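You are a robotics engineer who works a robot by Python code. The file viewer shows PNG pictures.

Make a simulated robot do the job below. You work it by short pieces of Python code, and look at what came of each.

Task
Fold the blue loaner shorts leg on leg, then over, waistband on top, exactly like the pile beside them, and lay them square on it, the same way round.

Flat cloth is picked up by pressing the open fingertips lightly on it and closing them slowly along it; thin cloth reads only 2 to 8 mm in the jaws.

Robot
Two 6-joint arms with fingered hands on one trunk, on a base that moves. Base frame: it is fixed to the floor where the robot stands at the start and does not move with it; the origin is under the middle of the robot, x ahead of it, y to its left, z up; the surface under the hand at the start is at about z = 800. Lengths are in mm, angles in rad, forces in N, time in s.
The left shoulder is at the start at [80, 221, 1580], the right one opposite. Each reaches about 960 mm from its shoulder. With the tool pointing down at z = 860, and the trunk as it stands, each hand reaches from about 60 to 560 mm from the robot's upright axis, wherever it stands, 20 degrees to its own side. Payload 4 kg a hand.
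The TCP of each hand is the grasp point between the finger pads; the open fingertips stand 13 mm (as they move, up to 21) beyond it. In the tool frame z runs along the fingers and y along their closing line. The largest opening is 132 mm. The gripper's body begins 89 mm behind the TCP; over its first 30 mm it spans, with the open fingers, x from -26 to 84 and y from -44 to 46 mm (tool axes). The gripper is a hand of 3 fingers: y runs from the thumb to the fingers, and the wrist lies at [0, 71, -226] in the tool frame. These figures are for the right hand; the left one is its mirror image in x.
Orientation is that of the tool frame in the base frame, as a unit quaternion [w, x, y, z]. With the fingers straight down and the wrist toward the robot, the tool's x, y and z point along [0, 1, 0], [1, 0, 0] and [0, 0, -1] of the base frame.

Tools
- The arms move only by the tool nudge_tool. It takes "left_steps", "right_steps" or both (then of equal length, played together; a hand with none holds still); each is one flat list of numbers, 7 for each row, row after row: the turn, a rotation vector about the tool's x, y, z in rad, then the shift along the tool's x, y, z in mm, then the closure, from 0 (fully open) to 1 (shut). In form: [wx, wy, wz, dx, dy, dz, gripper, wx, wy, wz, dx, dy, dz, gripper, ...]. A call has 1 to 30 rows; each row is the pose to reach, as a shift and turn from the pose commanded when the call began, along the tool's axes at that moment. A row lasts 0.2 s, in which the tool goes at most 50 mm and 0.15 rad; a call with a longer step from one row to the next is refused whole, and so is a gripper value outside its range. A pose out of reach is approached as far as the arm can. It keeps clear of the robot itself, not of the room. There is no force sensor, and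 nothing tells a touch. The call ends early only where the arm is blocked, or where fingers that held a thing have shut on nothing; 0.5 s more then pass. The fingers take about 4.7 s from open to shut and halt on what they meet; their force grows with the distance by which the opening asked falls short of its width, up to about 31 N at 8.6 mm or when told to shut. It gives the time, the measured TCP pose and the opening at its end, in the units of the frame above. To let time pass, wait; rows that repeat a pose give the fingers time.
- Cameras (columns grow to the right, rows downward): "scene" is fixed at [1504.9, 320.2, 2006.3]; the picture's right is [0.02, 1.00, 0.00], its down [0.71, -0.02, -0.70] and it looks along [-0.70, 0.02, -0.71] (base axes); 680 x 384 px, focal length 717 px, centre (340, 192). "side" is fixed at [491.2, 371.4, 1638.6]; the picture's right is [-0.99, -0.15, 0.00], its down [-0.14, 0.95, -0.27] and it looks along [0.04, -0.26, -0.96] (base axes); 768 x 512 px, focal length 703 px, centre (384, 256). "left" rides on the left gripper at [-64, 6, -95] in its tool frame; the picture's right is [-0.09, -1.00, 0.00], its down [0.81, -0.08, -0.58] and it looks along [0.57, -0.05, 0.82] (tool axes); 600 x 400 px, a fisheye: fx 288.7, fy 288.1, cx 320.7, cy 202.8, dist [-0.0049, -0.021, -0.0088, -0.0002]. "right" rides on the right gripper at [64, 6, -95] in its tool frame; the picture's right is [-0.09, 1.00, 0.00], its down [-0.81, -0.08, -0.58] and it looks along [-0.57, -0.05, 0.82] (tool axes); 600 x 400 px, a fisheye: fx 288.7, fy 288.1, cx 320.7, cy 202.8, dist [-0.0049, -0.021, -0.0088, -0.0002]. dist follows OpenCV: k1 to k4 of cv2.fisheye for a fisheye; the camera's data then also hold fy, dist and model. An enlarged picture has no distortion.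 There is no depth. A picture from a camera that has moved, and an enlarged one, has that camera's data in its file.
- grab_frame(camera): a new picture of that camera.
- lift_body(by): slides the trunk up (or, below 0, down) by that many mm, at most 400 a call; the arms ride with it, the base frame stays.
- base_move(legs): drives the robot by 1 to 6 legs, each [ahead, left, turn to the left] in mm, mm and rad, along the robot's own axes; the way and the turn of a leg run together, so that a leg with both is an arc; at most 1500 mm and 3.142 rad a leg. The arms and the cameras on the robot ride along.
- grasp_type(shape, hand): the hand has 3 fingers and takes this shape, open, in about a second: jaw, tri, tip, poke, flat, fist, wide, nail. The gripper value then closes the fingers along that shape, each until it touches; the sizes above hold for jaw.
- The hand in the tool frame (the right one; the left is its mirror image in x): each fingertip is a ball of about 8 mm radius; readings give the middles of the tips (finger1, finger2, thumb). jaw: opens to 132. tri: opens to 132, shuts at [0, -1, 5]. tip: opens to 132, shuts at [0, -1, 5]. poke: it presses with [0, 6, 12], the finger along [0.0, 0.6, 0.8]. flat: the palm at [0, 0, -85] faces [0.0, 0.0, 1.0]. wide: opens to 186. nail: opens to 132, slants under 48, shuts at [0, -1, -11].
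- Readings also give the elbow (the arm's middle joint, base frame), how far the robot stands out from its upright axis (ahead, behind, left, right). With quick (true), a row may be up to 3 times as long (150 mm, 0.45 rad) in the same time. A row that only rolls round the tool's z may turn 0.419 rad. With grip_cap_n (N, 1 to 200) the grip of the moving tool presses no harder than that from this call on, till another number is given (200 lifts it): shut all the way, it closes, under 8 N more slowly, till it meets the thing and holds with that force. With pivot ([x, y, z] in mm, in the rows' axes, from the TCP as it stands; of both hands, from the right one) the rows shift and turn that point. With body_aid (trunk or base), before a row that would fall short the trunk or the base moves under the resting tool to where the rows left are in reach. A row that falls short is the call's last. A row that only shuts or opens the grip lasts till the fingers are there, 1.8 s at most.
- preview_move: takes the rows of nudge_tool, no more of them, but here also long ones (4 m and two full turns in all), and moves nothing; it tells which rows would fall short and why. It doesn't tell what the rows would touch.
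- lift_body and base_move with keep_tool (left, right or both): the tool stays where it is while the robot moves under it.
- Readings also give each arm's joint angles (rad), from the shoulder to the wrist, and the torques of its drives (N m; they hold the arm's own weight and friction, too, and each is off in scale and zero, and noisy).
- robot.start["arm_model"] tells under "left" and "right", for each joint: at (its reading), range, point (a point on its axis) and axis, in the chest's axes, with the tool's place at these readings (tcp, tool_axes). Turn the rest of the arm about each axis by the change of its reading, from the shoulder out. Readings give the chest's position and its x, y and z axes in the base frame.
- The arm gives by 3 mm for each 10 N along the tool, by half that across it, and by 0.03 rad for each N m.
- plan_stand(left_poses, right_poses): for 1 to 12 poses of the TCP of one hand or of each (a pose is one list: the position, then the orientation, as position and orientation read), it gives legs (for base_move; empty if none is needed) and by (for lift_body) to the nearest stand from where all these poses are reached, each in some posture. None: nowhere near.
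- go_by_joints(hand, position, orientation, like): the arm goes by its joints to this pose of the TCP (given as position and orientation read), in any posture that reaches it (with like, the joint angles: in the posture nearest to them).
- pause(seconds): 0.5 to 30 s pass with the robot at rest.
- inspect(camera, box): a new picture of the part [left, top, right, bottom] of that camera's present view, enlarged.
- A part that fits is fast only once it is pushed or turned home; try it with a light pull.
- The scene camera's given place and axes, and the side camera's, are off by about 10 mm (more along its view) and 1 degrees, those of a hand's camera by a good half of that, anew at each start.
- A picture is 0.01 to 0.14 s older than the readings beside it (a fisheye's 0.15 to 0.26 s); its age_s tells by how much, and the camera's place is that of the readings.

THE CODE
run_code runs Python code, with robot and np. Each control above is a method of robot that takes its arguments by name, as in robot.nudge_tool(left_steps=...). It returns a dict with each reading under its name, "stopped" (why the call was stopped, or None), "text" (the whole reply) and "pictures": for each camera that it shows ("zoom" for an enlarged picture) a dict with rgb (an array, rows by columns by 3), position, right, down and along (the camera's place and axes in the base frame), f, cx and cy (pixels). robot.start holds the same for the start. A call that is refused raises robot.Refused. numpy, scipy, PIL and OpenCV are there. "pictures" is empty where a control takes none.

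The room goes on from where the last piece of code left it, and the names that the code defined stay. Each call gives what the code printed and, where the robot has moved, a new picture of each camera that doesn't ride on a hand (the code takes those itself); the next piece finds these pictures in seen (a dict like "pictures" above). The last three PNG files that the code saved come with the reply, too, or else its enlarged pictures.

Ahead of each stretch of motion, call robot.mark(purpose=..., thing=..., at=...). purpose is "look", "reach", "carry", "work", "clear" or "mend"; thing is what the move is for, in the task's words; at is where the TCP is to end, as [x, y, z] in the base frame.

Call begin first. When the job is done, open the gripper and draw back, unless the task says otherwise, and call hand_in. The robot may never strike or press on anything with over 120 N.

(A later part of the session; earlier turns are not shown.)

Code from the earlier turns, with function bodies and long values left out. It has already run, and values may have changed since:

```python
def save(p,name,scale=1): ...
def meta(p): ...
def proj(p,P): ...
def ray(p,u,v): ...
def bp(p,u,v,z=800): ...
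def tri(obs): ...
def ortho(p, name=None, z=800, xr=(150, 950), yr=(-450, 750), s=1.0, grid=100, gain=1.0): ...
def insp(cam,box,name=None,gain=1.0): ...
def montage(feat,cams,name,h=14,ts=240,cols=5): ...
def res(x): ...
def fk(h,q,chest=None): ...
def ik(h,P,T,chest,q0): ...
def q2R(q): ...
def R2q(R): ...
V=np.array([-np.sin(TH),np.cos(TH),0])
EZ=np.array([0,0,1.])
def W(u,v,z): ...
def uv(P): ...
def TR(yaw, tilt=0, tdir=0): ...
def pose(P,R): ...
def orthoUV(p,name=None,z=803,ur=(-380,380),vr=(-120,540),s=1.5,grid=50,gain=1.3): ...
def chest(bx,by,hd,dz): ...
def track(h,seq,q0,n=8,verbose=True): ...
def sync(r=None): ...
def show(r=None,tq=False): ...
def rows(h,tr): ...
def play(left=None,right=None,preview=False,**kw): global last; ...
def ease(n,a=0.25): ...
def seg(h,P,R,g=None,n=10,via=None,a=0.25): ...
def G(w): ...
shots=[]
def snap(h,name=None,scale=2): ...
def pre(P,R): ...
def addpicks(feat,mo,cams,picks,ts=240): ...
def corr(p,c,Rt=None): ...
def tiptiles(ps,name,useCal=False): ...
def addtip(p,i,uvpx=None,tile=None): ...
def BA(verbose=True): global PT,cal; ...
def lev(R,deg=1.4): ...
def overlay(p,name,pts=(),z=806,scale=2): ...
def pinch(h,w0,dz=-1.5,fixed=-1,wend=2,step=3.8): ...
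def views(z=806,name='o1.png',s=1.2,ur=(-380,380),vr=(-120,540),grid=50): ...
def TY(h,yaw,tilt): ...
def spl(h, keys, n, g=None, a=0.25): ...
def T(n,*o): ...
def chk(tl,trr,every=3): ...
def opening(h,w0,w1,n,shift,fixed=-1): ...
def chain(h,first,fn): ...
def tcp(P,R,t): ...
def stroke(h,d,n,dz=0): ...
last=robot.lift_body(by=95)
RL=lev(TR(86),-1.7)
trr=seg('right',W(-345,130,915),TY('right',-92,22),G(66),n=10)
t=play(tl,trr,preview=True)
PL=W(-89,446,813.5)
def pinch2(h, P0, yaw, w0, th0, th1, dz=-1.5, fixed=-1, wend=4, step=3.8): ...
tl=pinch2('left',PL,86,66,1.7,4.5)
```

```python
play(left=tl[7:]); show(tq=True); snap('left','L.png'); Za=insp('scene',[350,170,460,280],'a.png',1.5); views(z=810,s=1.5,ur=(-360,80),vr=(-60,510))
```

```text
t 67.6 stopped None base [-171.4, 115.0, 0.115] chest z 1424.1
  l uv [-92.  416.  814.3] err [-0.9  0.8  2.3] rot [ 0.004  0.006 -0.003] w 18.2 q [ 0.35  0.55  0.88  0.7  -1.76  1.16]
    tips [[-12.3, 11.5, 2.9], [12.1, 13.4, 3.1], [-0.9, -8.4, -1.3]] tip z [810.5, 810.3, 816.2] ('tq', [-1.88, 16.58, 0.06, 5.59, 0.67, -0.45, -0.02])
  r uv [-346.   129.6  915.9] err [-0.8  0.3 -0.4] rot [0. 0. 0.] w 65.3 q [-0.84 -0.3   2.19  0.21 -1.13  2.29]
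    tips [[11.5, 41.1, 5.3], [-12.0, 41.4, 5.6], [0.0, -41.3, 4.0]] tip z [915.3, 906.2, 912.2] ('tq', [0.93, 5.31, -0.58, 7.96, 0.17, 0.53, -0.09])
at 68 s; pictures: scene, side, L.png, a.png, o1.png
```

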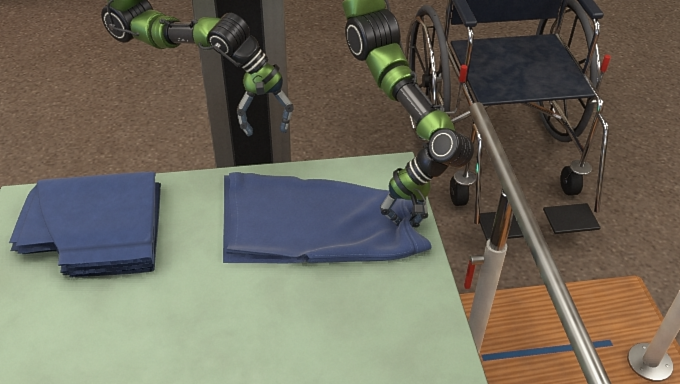

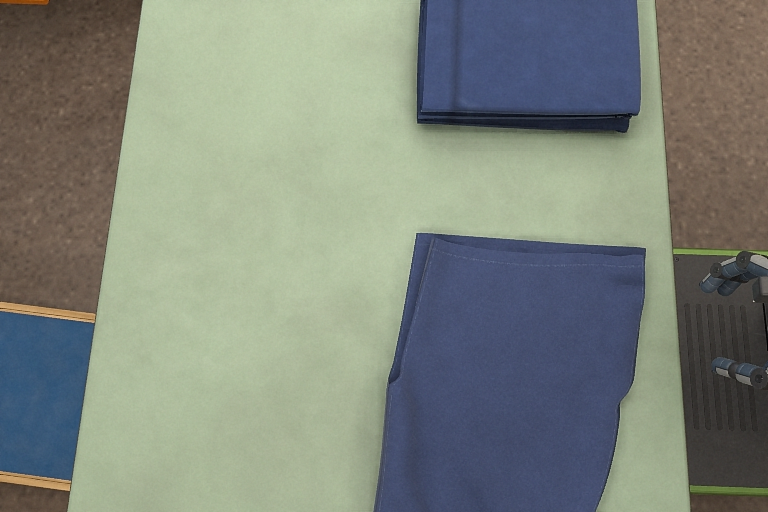

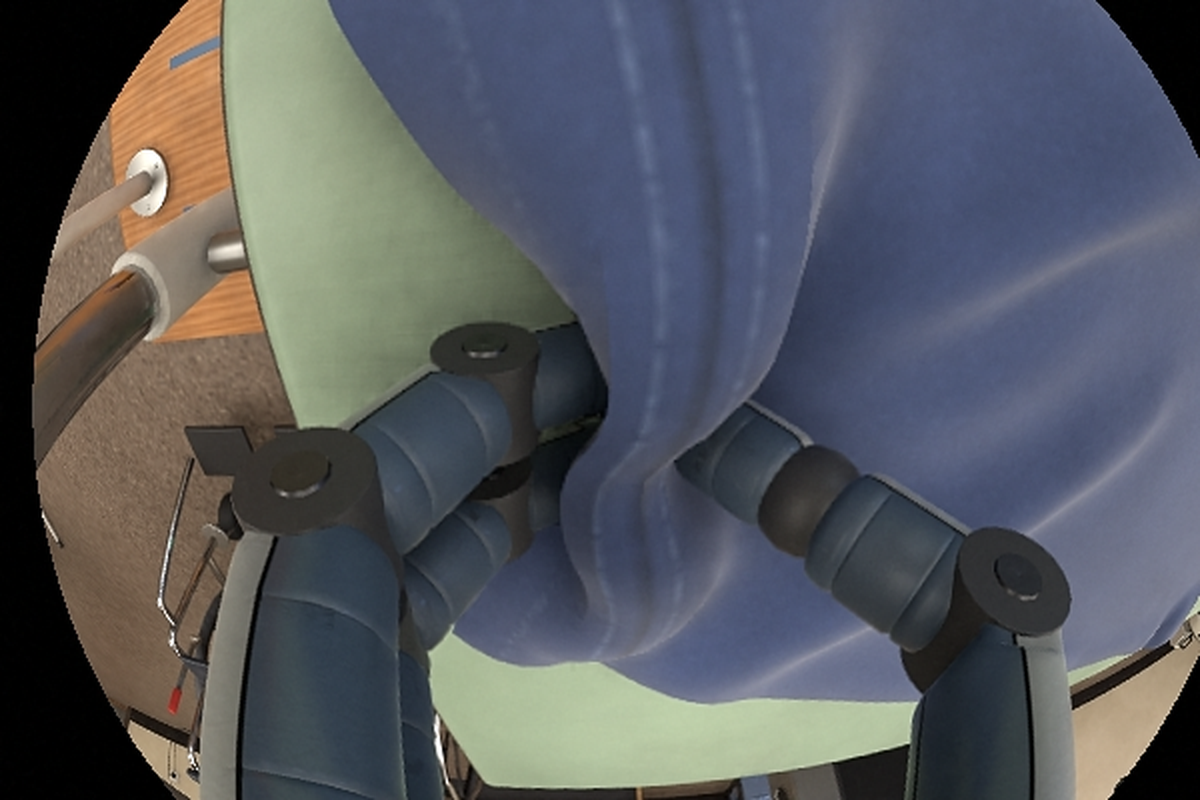

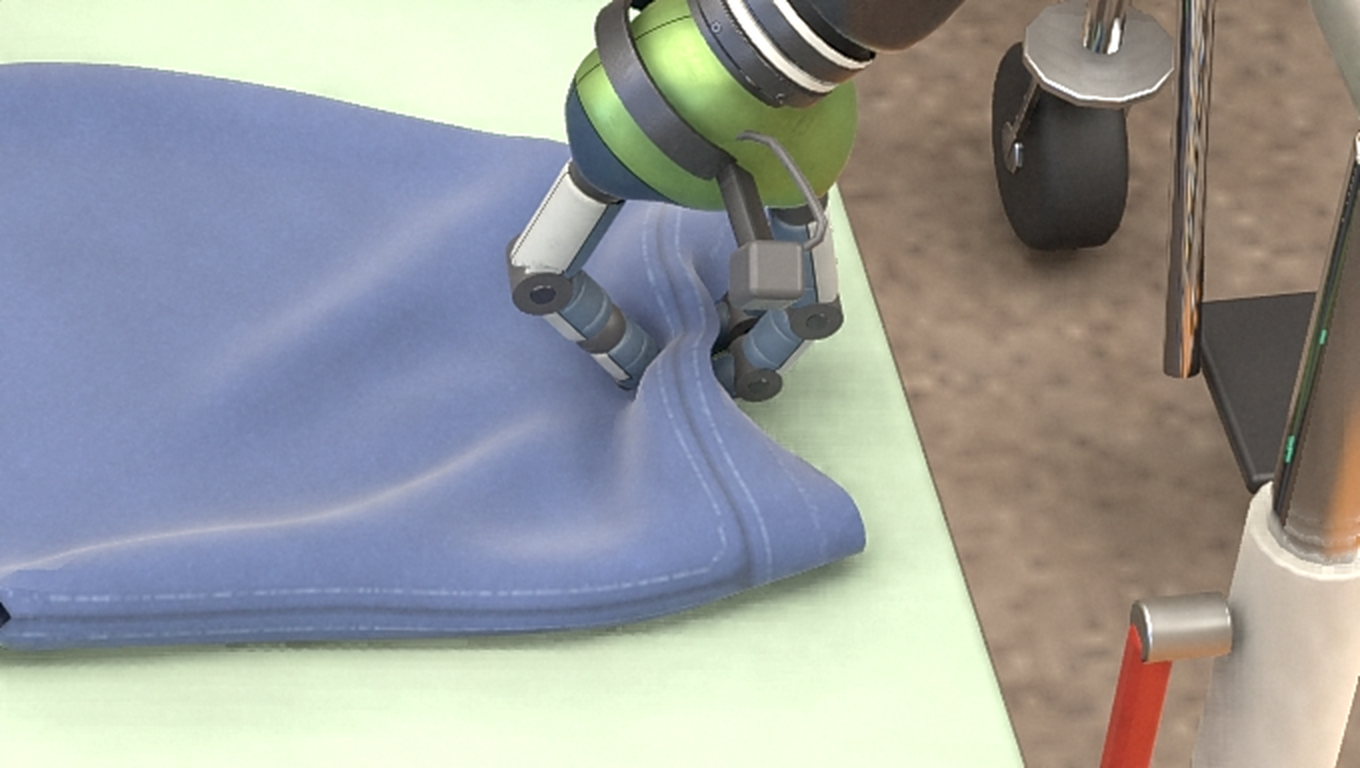

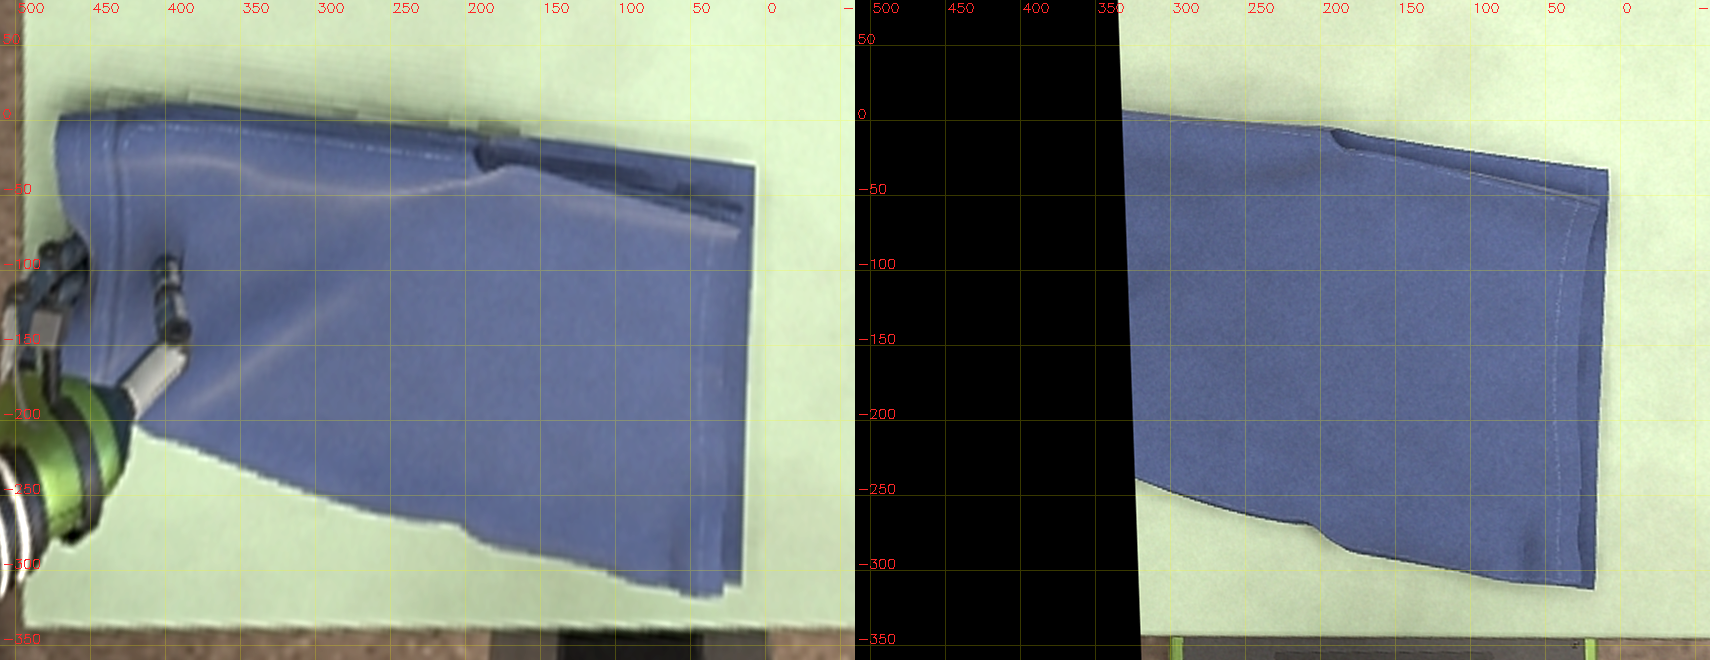

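```python
def FP(v,h): return W(-92-0.06*(416-v),v,802+h)
def FR(t): return TR(86,t,86)
tl=spl('left',[(0.08,FP(412,32),FR(-2)),(0.25,FP(384,86),FR(4)),(0.45,FP(332,144),FR(13)),(0.65,FP(265,176),FR(22)),(0.82,FP(207,170),FR(28)),(1,FP(160,130),FR(32))],20)
chk(tl,None); t=play(tl,preview=True); print(t[:100])
if t.startswith('every'):
    robot.mark(purpose='work',thing='fold the shorts over, waistband on top',at=[float(a) for a in FP(60,40)])
    play(tl); show(); snap('left','L.png'); snap('right','R.png'); Za=insp('scene',[170,130,390,300],'a.png',1.3)
```

```text
left err 0.0 min [-0.4   0.41  0.84  0.14 -1.98  1.15] max [ 0.35  0.56  1.59  0.7  -1.73  1.93] step 0.11 elbow [-425.5  230.9 1107.4] zmin 1097 wrist [-111.5  100.7 1160.7]
every row is in reach
left fingertips at the last pose, as now bent (base frame): [[410.0, 265.0, 93
t 72.2 stopped None base [-171.4, 115.0, 0.115] chest z 1424.1
  l uv [-108.6  158.7  931.2] err [-1.1 -1.5 -0.8] rot [0.001 0.005 0.   ] w 14.2 q [-0.4   0.46  1.39  0.13 -1.8   1.93]
    tips [[-12.6, 12.7, 3.7], [11.7, 13.2, 5.8], [-0.1, -7.8, -0.9]] tip z [934.7, 933.3, 927.8] 
  r uv [-345.8  128.6  915.9] err [-0.5 -0.6 -0.4] rot [ 0.     0.002 -0.002] w 65.3 q [-0.84 -0.3   2.19  0.21 -1.13  2.29]
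    tips [[11.5, 41.1, 5.3], [-12.0, 41.4, 5.6], [0.0, -41.3, 4.0]] tip z [915.3, 906.2, 912.2]
at 73 s; pictures: scene, side, L.png, R.png, a.png
```

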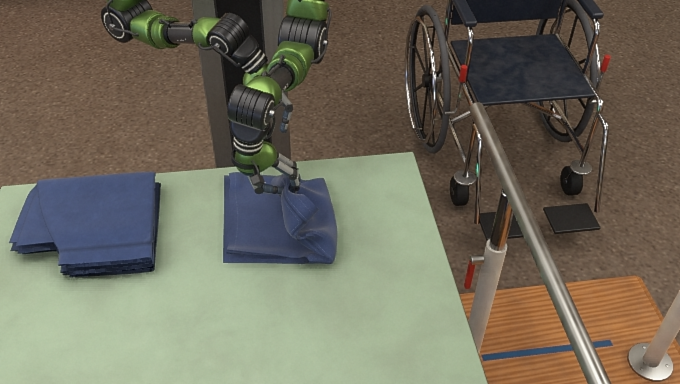

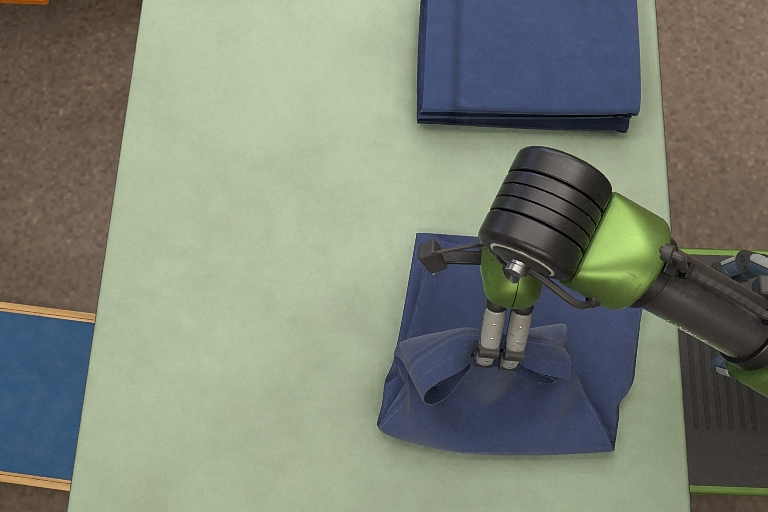

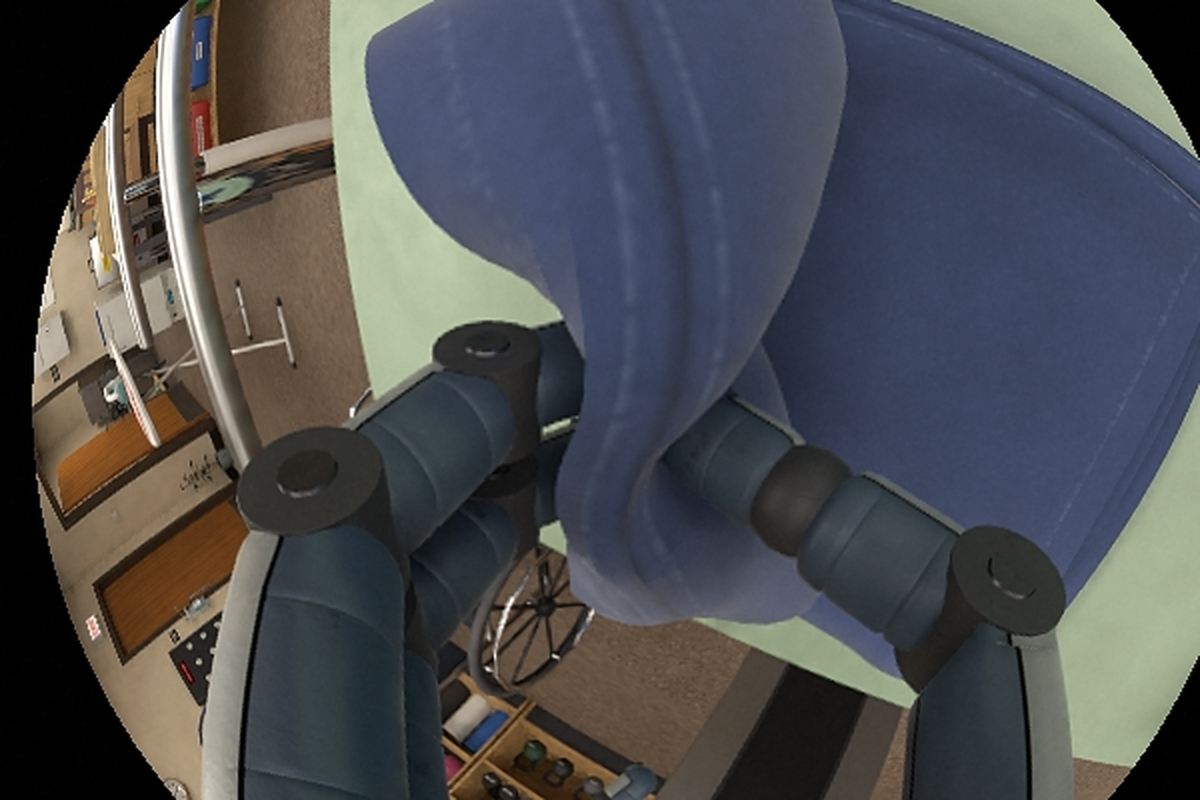

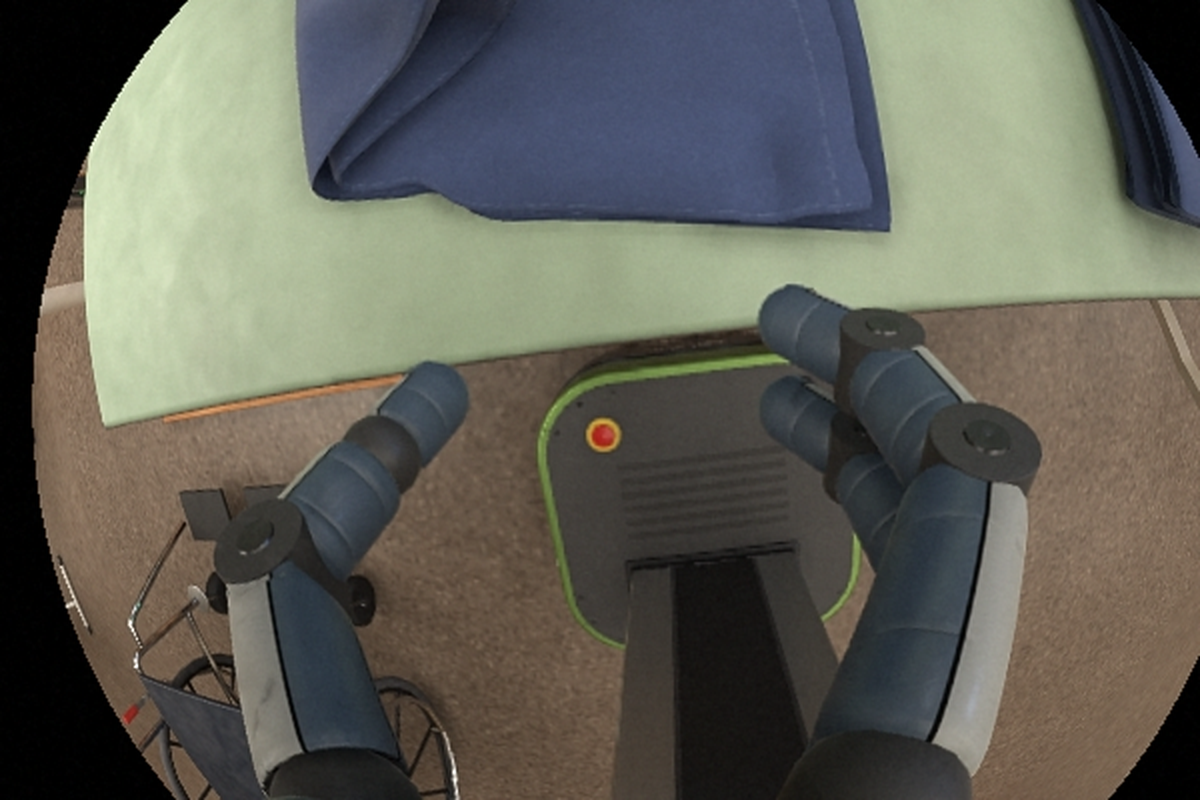

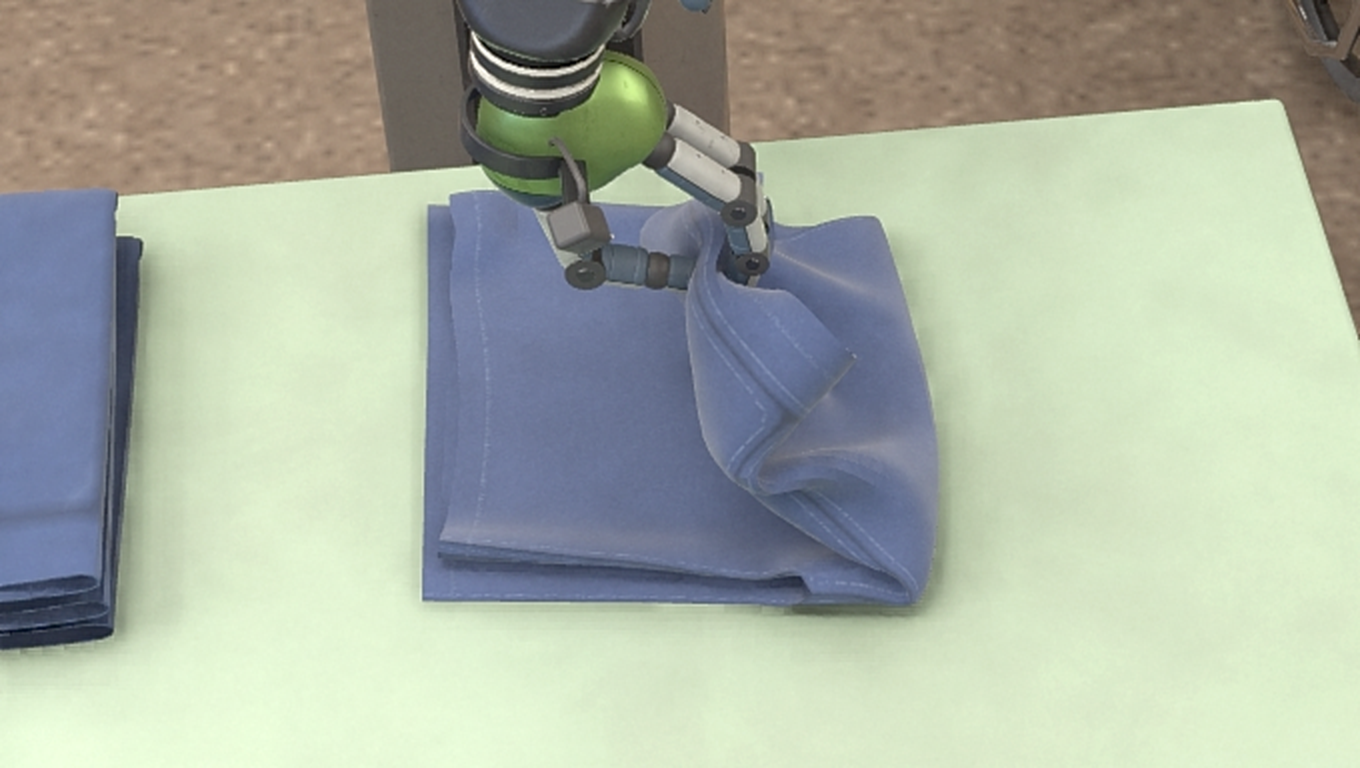

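```python
Dc=corr(seen['side'],'side')
for u,v in[(378,428),(450,452),(520,455),(612,450),(417,233),(645,248)]: print(uv(bp(Dc,u,v,815)))
B=(-171.4,115,6.6,-155); B2=(-171.4+9,115-80,6.6,-155)
for tl_ in(50,60):
    sL=[('s',-108,159,931,86,32,86,*B),('ride',-108,79,931,86,32,86,*B2),('rel',-116,15,850,86,tl_,86,*B2),('out',-118,-70,880,86,tl_*.8,86,*B2),('up',-90,40,960,87,15,86,*B2),('fold',-50,200,820,87,0,87,*B2)]
    track('left',sL,last['left_joint angles'])
track('right',[('s',-345,49,915,-92,22,0,*B2),('fold',-240,215,820,-93,0,0,*B2)],last['right_joint angles']);
```

```text
[  4.8 242.8 815. ]
[-76.9 266.  815. ]
[-155.4  266.5  815. ]
[-258.7  257.3  815. ]
[-33.9  10.3 815. ]
[-310.5   19.4  815. ]
l ride     err 0.0 [-0.4   0.46  1.38  0.14 -1.79  1.93] elb [  85.  207. 1106.] min 1106 wr [ 411.  113. 1160.]
l rel      err 0.0 [-0.61  0.68  0.67 -0.15 -1.45  2.14] elb [ 127.  136. 1159.] min 1108 wr [ 414.  -19. 1049.]
l out      err 0.0 [-0.67  0.77  0.66  0.   -1.43  2.18] elb [ 138.  109. 1184.] min 1162 wr [ 420.  -67. 1098.]
l up       err 0.0 [-0.33  0.5   1.41  0.43 -1.77  1.97] elb [ 102.  217. 1115.] min 1115 wr [ 429.  146. 1196.]
l fold     err 0.0 [ 0.08  0.55  0.88  0.69 -1.55  1.39] elb [ 118.  306. 1127.] min 1107 wr [ 447.  370. 1045.]
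l ride     err 0.0 [-0.4   0.46  1.38  0.14 -1.79  1.93] elb [  85.  207. 1106.] min 1106 wr [ 411.  113. 1160.]
l rel      err 7.5 [-0.66  0.89  0.21 -0.29 -1.3   2.26] elb [ 162.  100. 1218.] min 1109 wr [ 409.  -47. 1029.]
l out      err 6.7 [-0.71  0.98  0.21 -0.11 -1.27  2.25] elb [ 167.   76. 1248.] min 1222 wr [ 418.  -94. 1085.]
l up       err 0.0 [-0.33  0.5   1.41  0.43 -1.77  1.97] elb [ 102.  217. 1115.] min 1115 wr [ 429.  146. 1196.]
l fold     err 0.0 [ 0.08  0.55  0.88  0.69 -1.55  1.39] elb [ 118.  306. 1127.] min 1107 wr [ 447.  370. 1045.]
r fold     err 0.0 [-0.78  0.37  1.19  0.52 -1.07  2.25] elb [  51.  -44. 1089.] min 1048 wr [ 266.  221. 1046.]
at 73 s; pictures: none, as the robot has not moved
```

```python
last=robot.base_move(legs=[[0,-75,0]]); sync(); show()
tl=spl('left',[(0.5,FP(58,88),FR(43)),(1,FP(38,52),FR(52))],8)
chk(tl,None); t=play(tl,preview=True); print(t[:100])
if t.startswith('every'):
    play(tl); show(); snap('left','L.png'); snap('right','R.png'); Za=insp('scene',[150,130,370,300],'a.png',1.3)
```

```text
t 74.8 stopped None base [-164.3, 34.1, 0.122] chest z 1424.1
  l uv [-108.2   84.6  931.4] err [0. 0. 0.] rot [0. 0. 0.] w 14.2 q [-0.4   0.46  1.39  0.13 -1.8   1.93]
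    tips [[-12.6, 12.7, 3.7], [11.7, 13.2, 5.8], [-0.1, -7.8, -0.9]] tip z [935.0, 933.6, 928.0] 
  r uv [-345.6   54.4  915.8] err [0. 0. 0.] rot [0. 0. 0.] w 65.3 q [-0.84 -0.3   2.19  0.21 -1.13  2.29]
    tips [[11.5, 41.1, 5.3], [-12.0, 41.4, 5.6], [0.0, -41.3, 4.0]] tip z [915.2, 906.1, 912.1] 
left err 0.0 min [-0.6   0.47  0.7  -0.18 -1.78  1.93] max [-0.41  0.67  1.35  0.12 -1.48  2.12] step 0.13 elbow [-395.8   87.3 1153.5] zmin 1108 wrist [-124.   -95.8 1048.6]
left hand would fall short: row 3, 4, 5, 6, 7, 8 (row 3: the arm would meet the other arm; short by
at 75 s; pictures: scene, side
```

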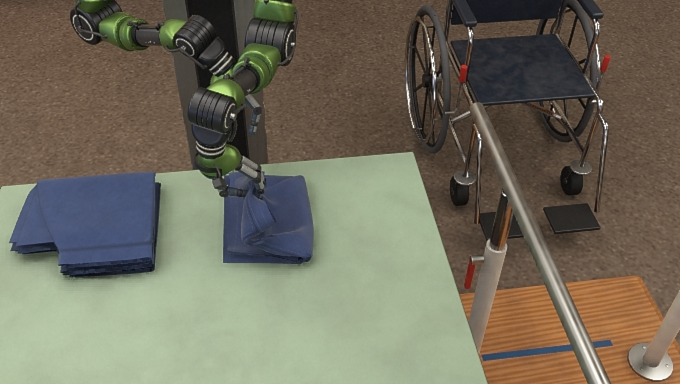

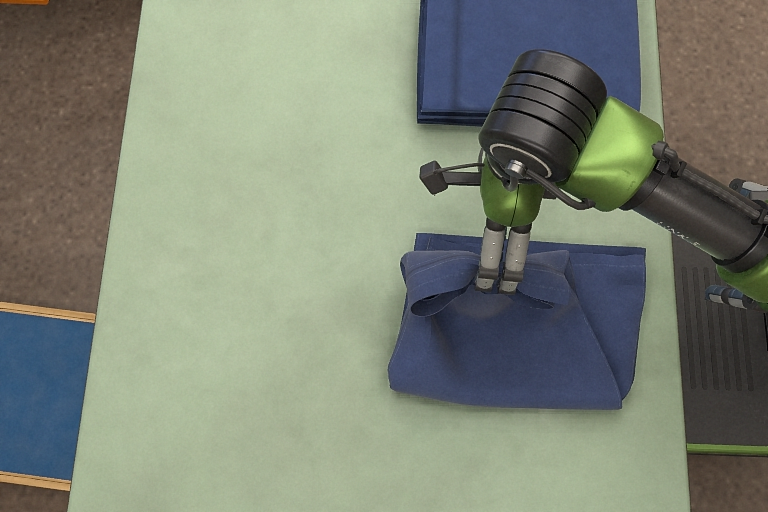

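```python
Dc=corr(seen['side'],'side')
for u,v in[(390,388),(450,404),(520,408),(620,408),(417,233),(645,248)]: print(uv(bp(Dc,u,v,815)))
tl=spl('left',[(0.5,FP(62,88),FR(43)),(1,FP(44,52),FR(52))],9)
trr=seg('right',W(-360,-70,910),TY('right',-92,15),n=6); trr+=[trr[-1]]*3
chk(tl,trr); t=play(tl,trr,preview=True); print(t[:300])
if t.startswith('every'):
    play(tl,trr); show(); snap('left','L.png'); snap('right','R.png'); Za=insp('scene',[150,130,370,300],'a.png',1.3)
```

```text
[ -7.2 197.6 815. ]
[-76.3 213.2 815. ]
[-156.2  214.8  815. ]
[-270.2  210.7  815. ]
[-33.9  10.3 815. ]
[-310.5   19.4  815. ]
left err 0.0 min [-0.59  0.47  0.73 -0.18 -1.79  1.93] max [-0.41  0.65  1.35  0.12 -1.49  2.11] step 0.12 elbow [-398.1   91.6 1149.4] zmin 1108 wrist [-123.6  -89.8 1048.6]
right err 0.0 min [-0.8  -0.47  2.19  0.24 -1.36  1.88] max [-0.35 -0.31  2.31  0.56 -1.14  2.26] step 0.12 elbow [-740.1 -254.8 1073. ] zmin 1056 wrist [-420.8 -138.6 1127.9]
every row is in reach
left fingertips at the last pose, as now bent (base frame): [[417.0, 148.0, 861.0], [393.0, 148.0, 861.0], [406.0, 132.0, 849.0]]
right fingertips at the last pose, as now bent (base frame): [[192.0, -45.0, 908.0], [169.0, -47.0, 902.0], [173.0, 37.0, 906.0]]
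t 77.9 stopped None base [-164.3, 34.1, 0.122] chest z 1424.1
  l uv [-114.3   43.4  853.6] err [ 0.1 -0.6 -0.4] rot [ 0.002 -0.     0.002] w 13.9 q [-0.59  0.64  0.77 -0.18 -1.5   2.11]
    tips [[-12.6, 12.7, 3.7], [11.7, 13.2, 5.8], [0.3, -5.2, -1.2]] tip z [861.4, 860.4, 850.2] 
  r uv [-359.6  -69.8  909.6] err [ 0.4  0.2 -0.4] rot [ 0.004 -0.005 -0.003] w 65.3 q [-0.36 -0.49  2.32  0.56 -1.34  1.88]
    tips [[11.5, 41.1, 5.3], [-12.0, 41.4, 5.6], [0.0, -41.3, 4.0]] tip z [907.4, 900.9, 905.9]
at 78 s; pictures: scene, side, L.png, R.png, a.png
```

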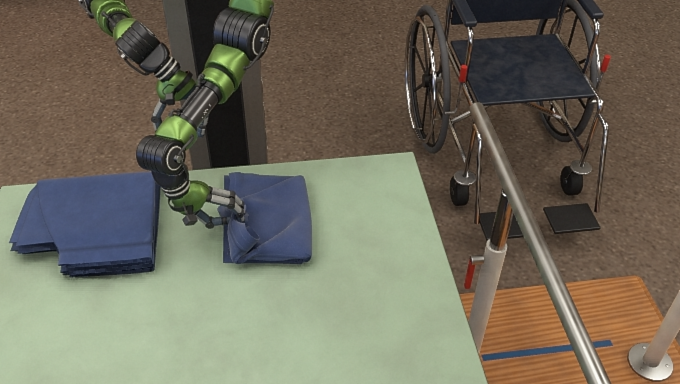

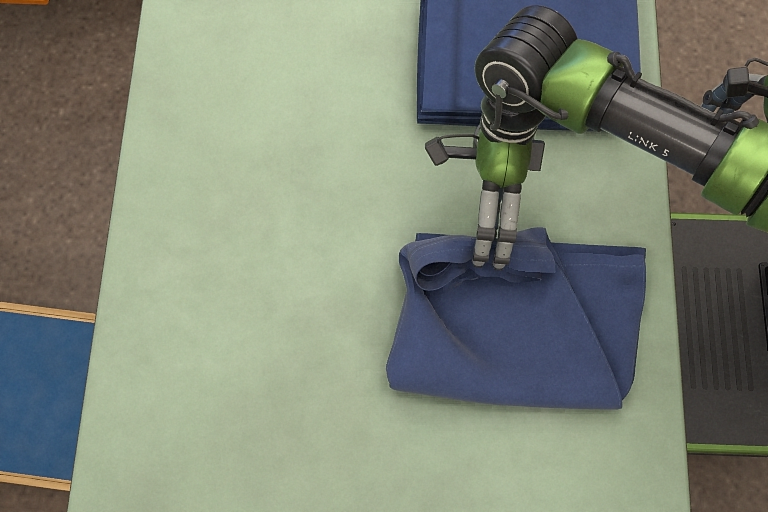

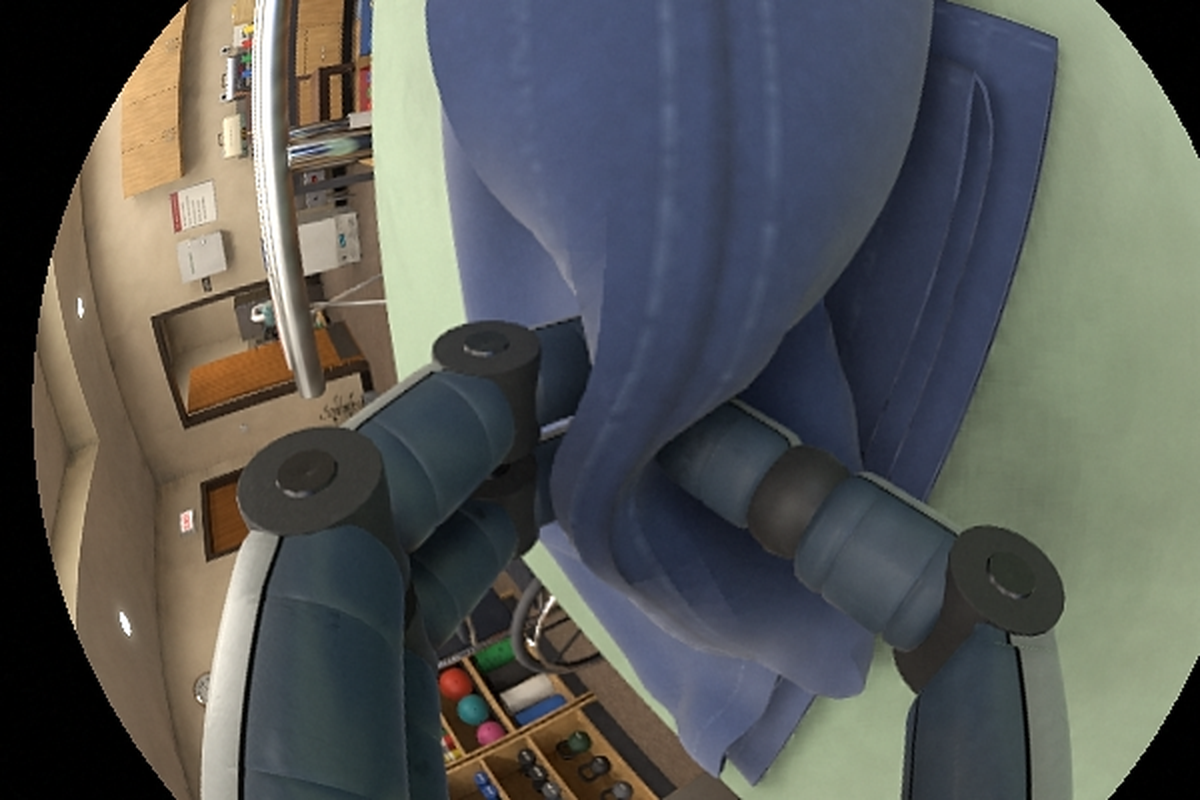

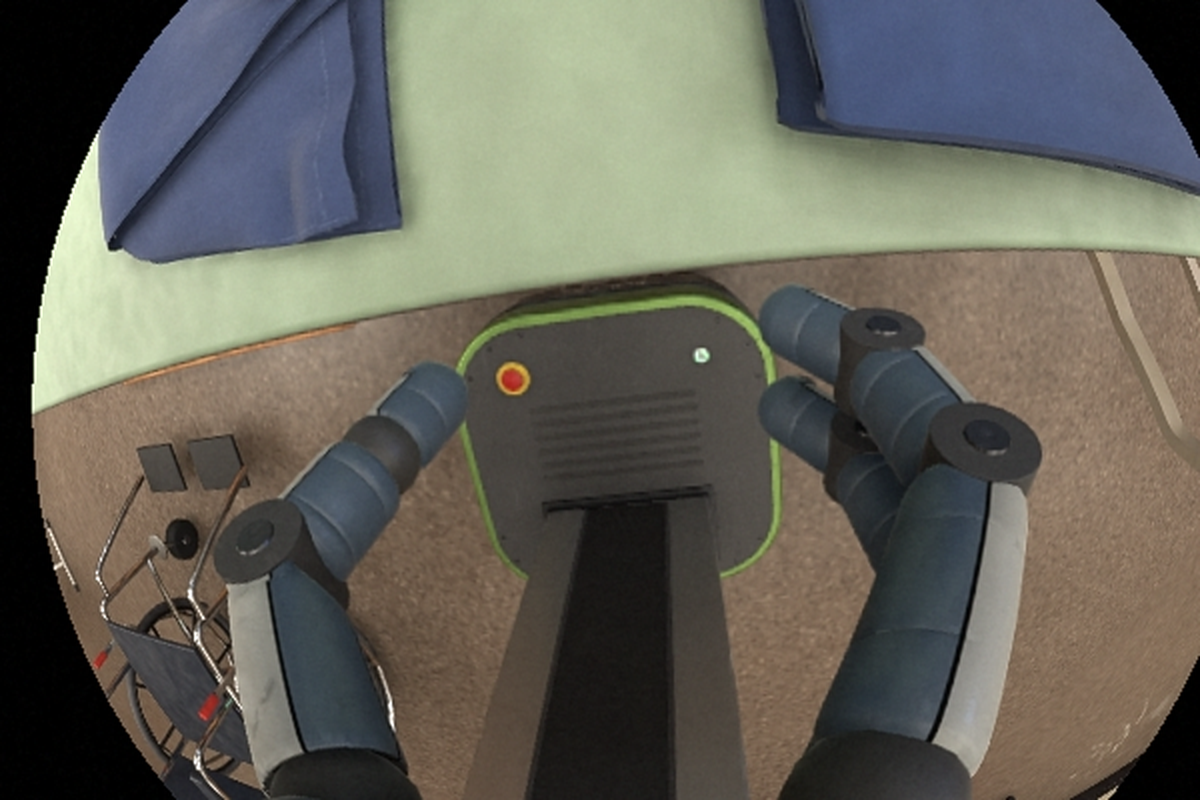

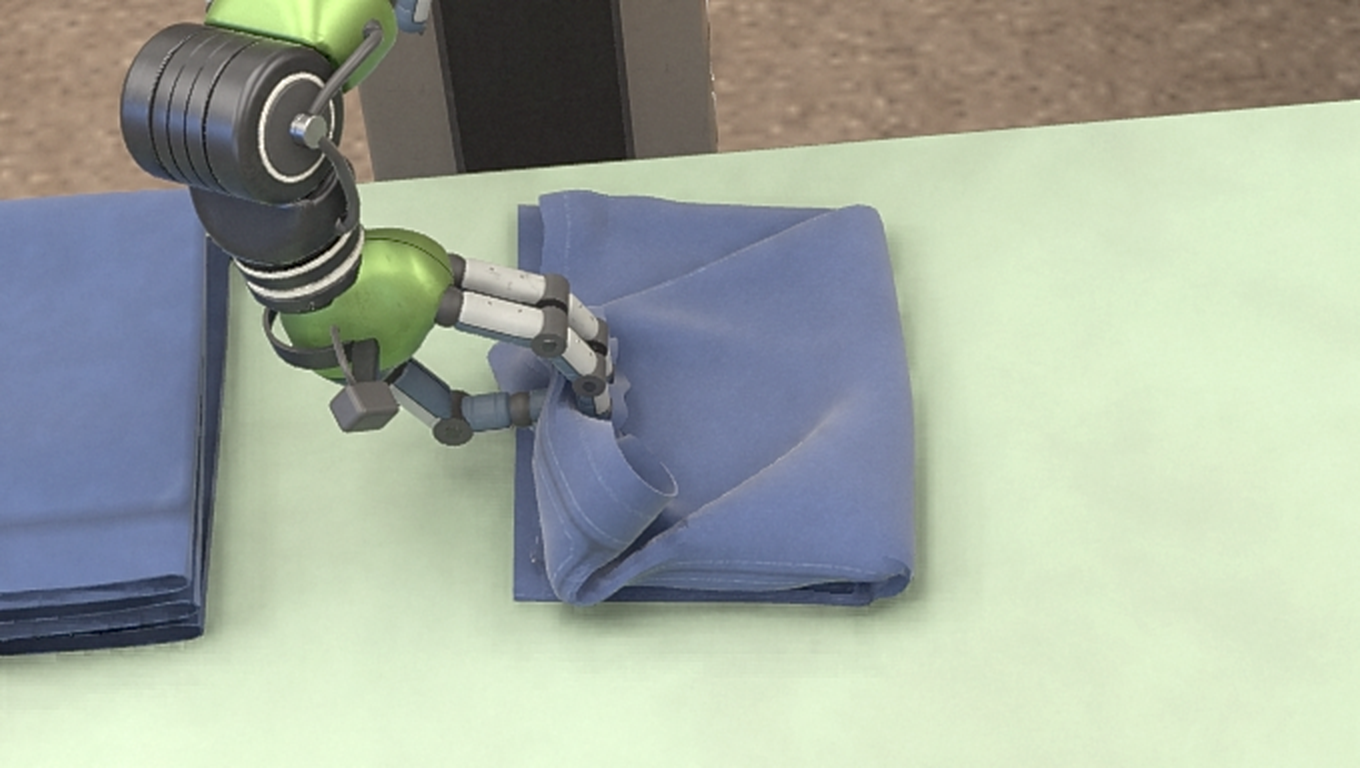

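```python
ol=opening('left',14,84,13,-12*V)
tl=chain('left',ol,lambda: spl('left',[(0.55,W(-118,-10,890),FR(47)),(1,W(-118,-52,915),FR(38))],9))
print(uv(ol[-1][0])); chk(tl,None); t=play(tl,preview=True); print(t[:300])
if t.startswith('every'):
    robot.mark(purpose='clear',thing='waistband of the blue loaner shorts',at=[float(a) for a in tl[-1][0]])
    play(tl); show(); snap('left','L.png'); snap('right','R.png'); Za=insp('scene',[150,130,370,300],'a.png',1.3)
```

```text
[-112.8   53.5  881.6]
left err 0.0 min [-0.65  0.6   0.75 -0.18 -1.6   2.07] max [-0.57  0.69  0.92  0.03 -1.5   2.15] step 0.04 elbow [-398.5   71.  1160.2] zmin 1137 wrist [-123.7 -134.8 1136.2]
every row is in reach
left fingertips at the last pose, as now bent (base frame): [[425.0, 54.0, 919.0], [401.0, 54.0, 919.0], [414.0, 35.0, 912.0]]
t 82.9 stopped None base [-164.3, 34.1, 0.122] chest z 1424.1
  l uv [-117.9  -52.4  914.4] err [ 0.1 -0.4 -0.6] rot [0.001 0.004 0.001] w 83.2 q [-0.65  0.68  0.94  0.03 -1.6   2.15]
    tips [[-12.1, 50.0, 4.3], [11.5, 49.7, 4.7], [-0.2, -51.3, 4.4]] tip z [941.8, 941.4, 879.3] 
  r uv [-359.6  -70.5  909.9] err [ 0.5 -0.5 -0.1] rot [ 0.004 -0.005 -0.003] w 65.3 q [-0.35 -0.49  2.32  0.56 -1.34  1.88]
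    tips [[11.5, 41.1, 5.3], [-12.0, 41.4, 5.6], [0.0, -41.3, 4.0]] tip z [907.7, 901.2, 906.2]
at 83 s; pictures: scene, side, L.png, R.png, a.png
```

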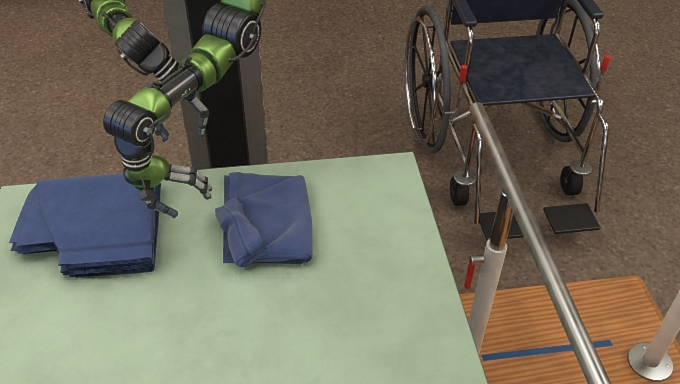

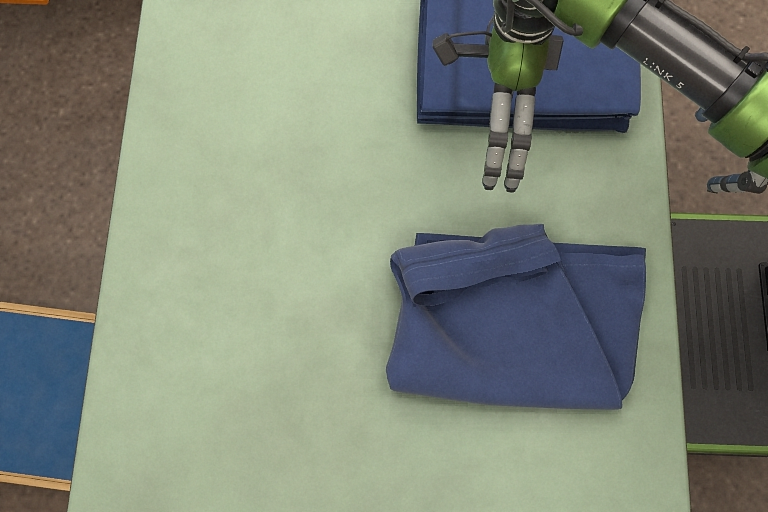

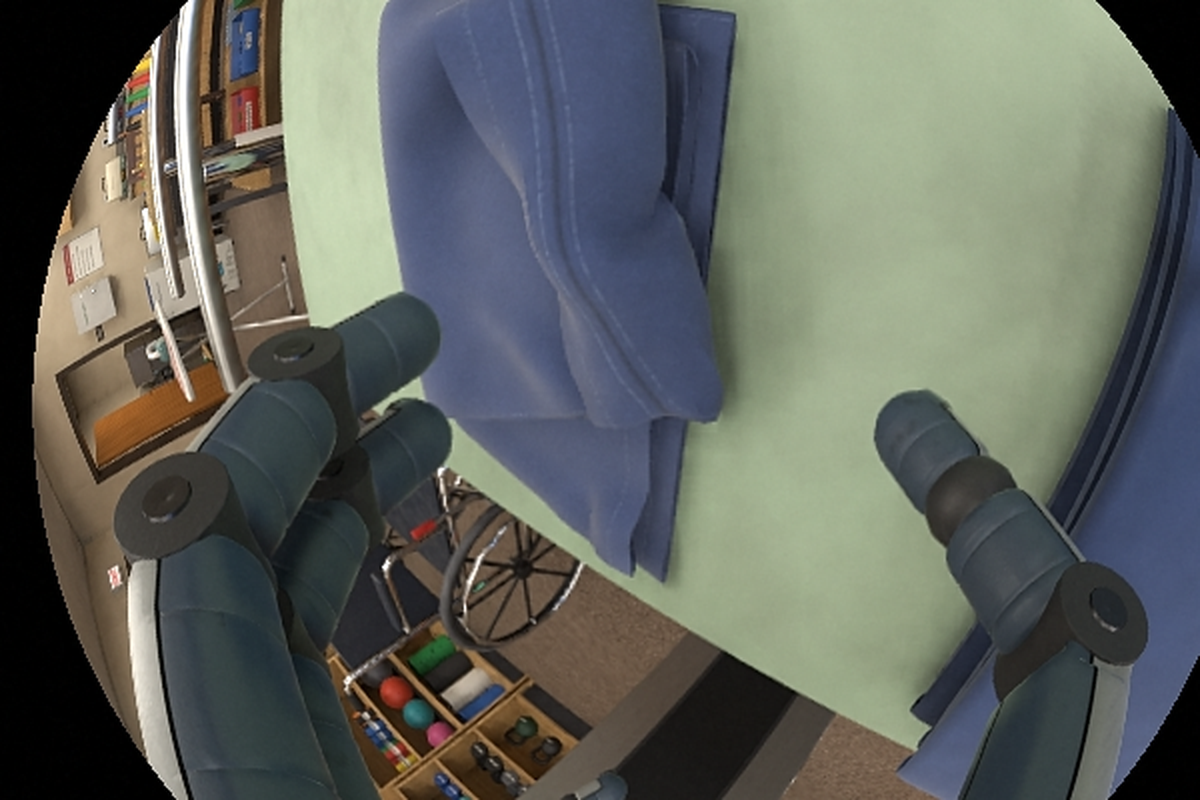

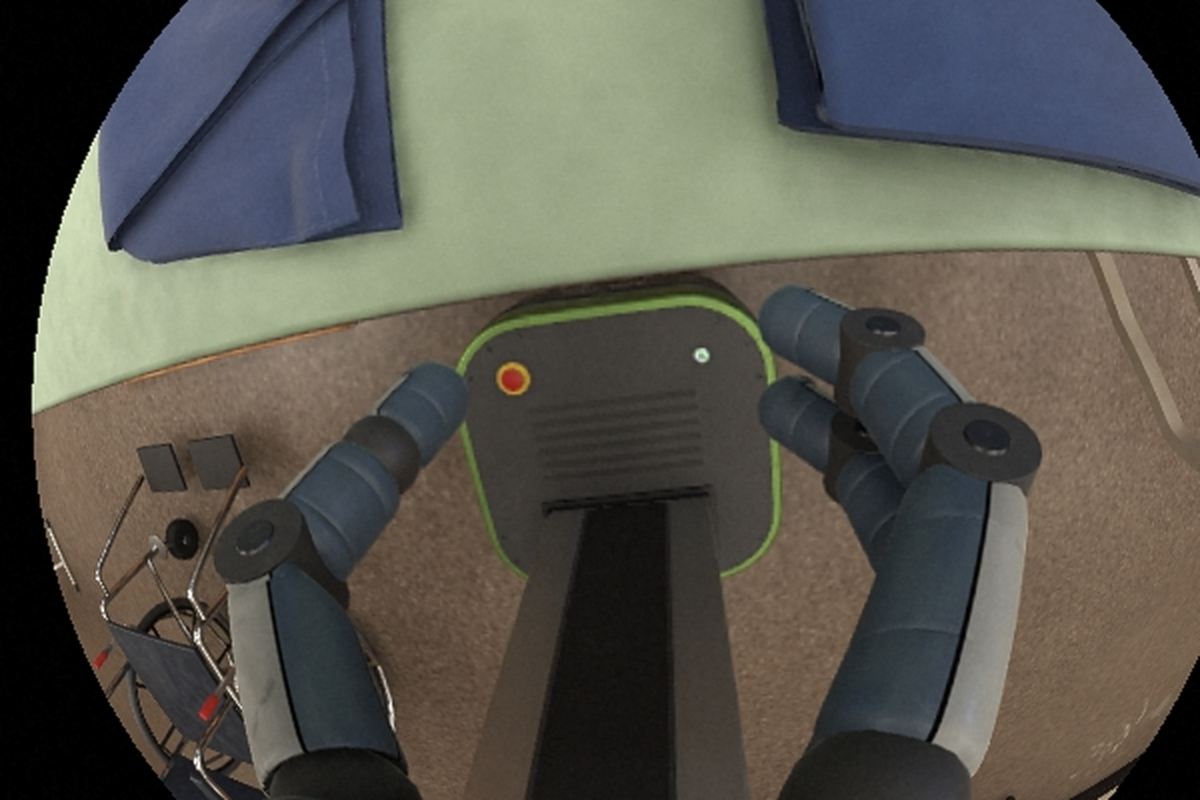

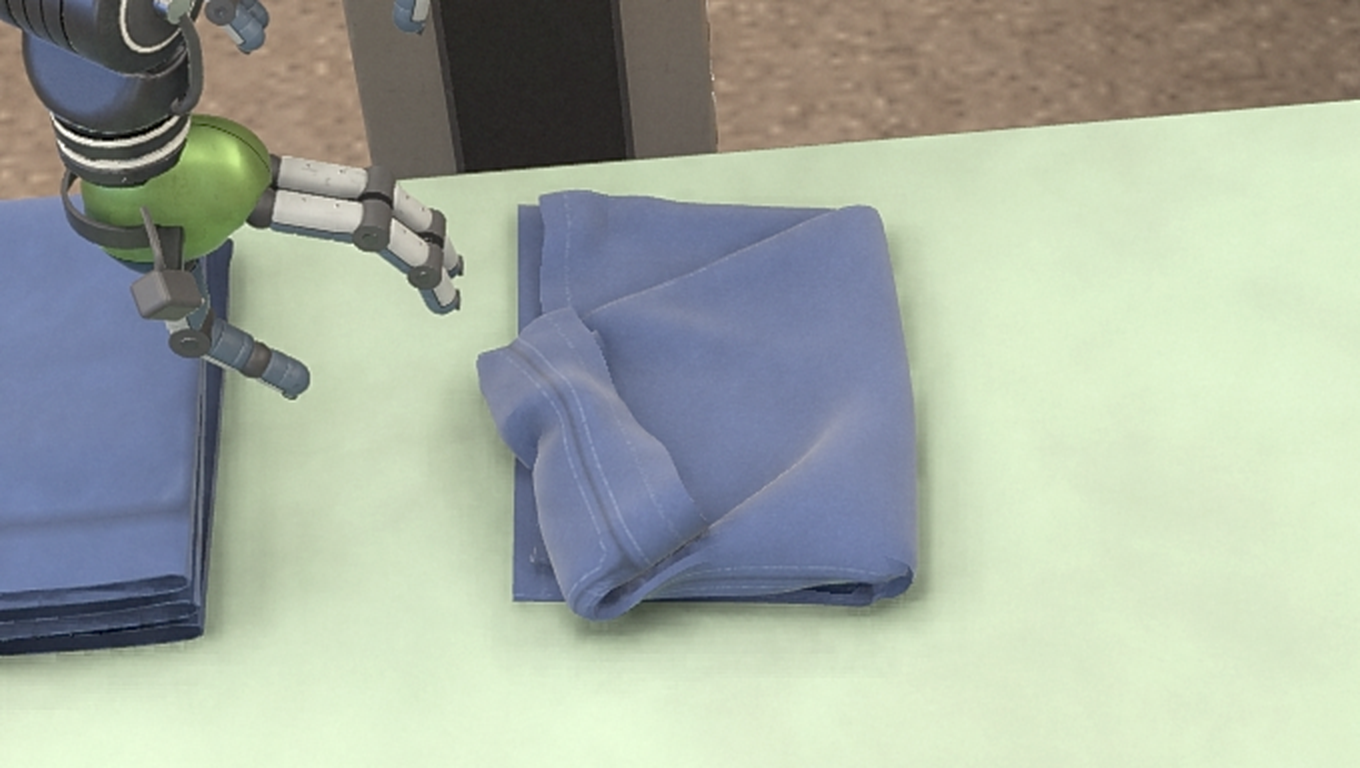

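```python
Zq=corr(Za,'scene'); Lq=corr(shots[-2],'left'); Dc=corr(seen['side'],'side')
Zs=insp('side',[375,205,585,345],'a.png',1.5); Zsq=corr(Zs,'side')
Zb=insp('scene',[205,185,300,275],'b.png',1.5); Zbq=corr(Zb,'scene')
```

```text
at 83 s; pictures: a.png, b.png
```

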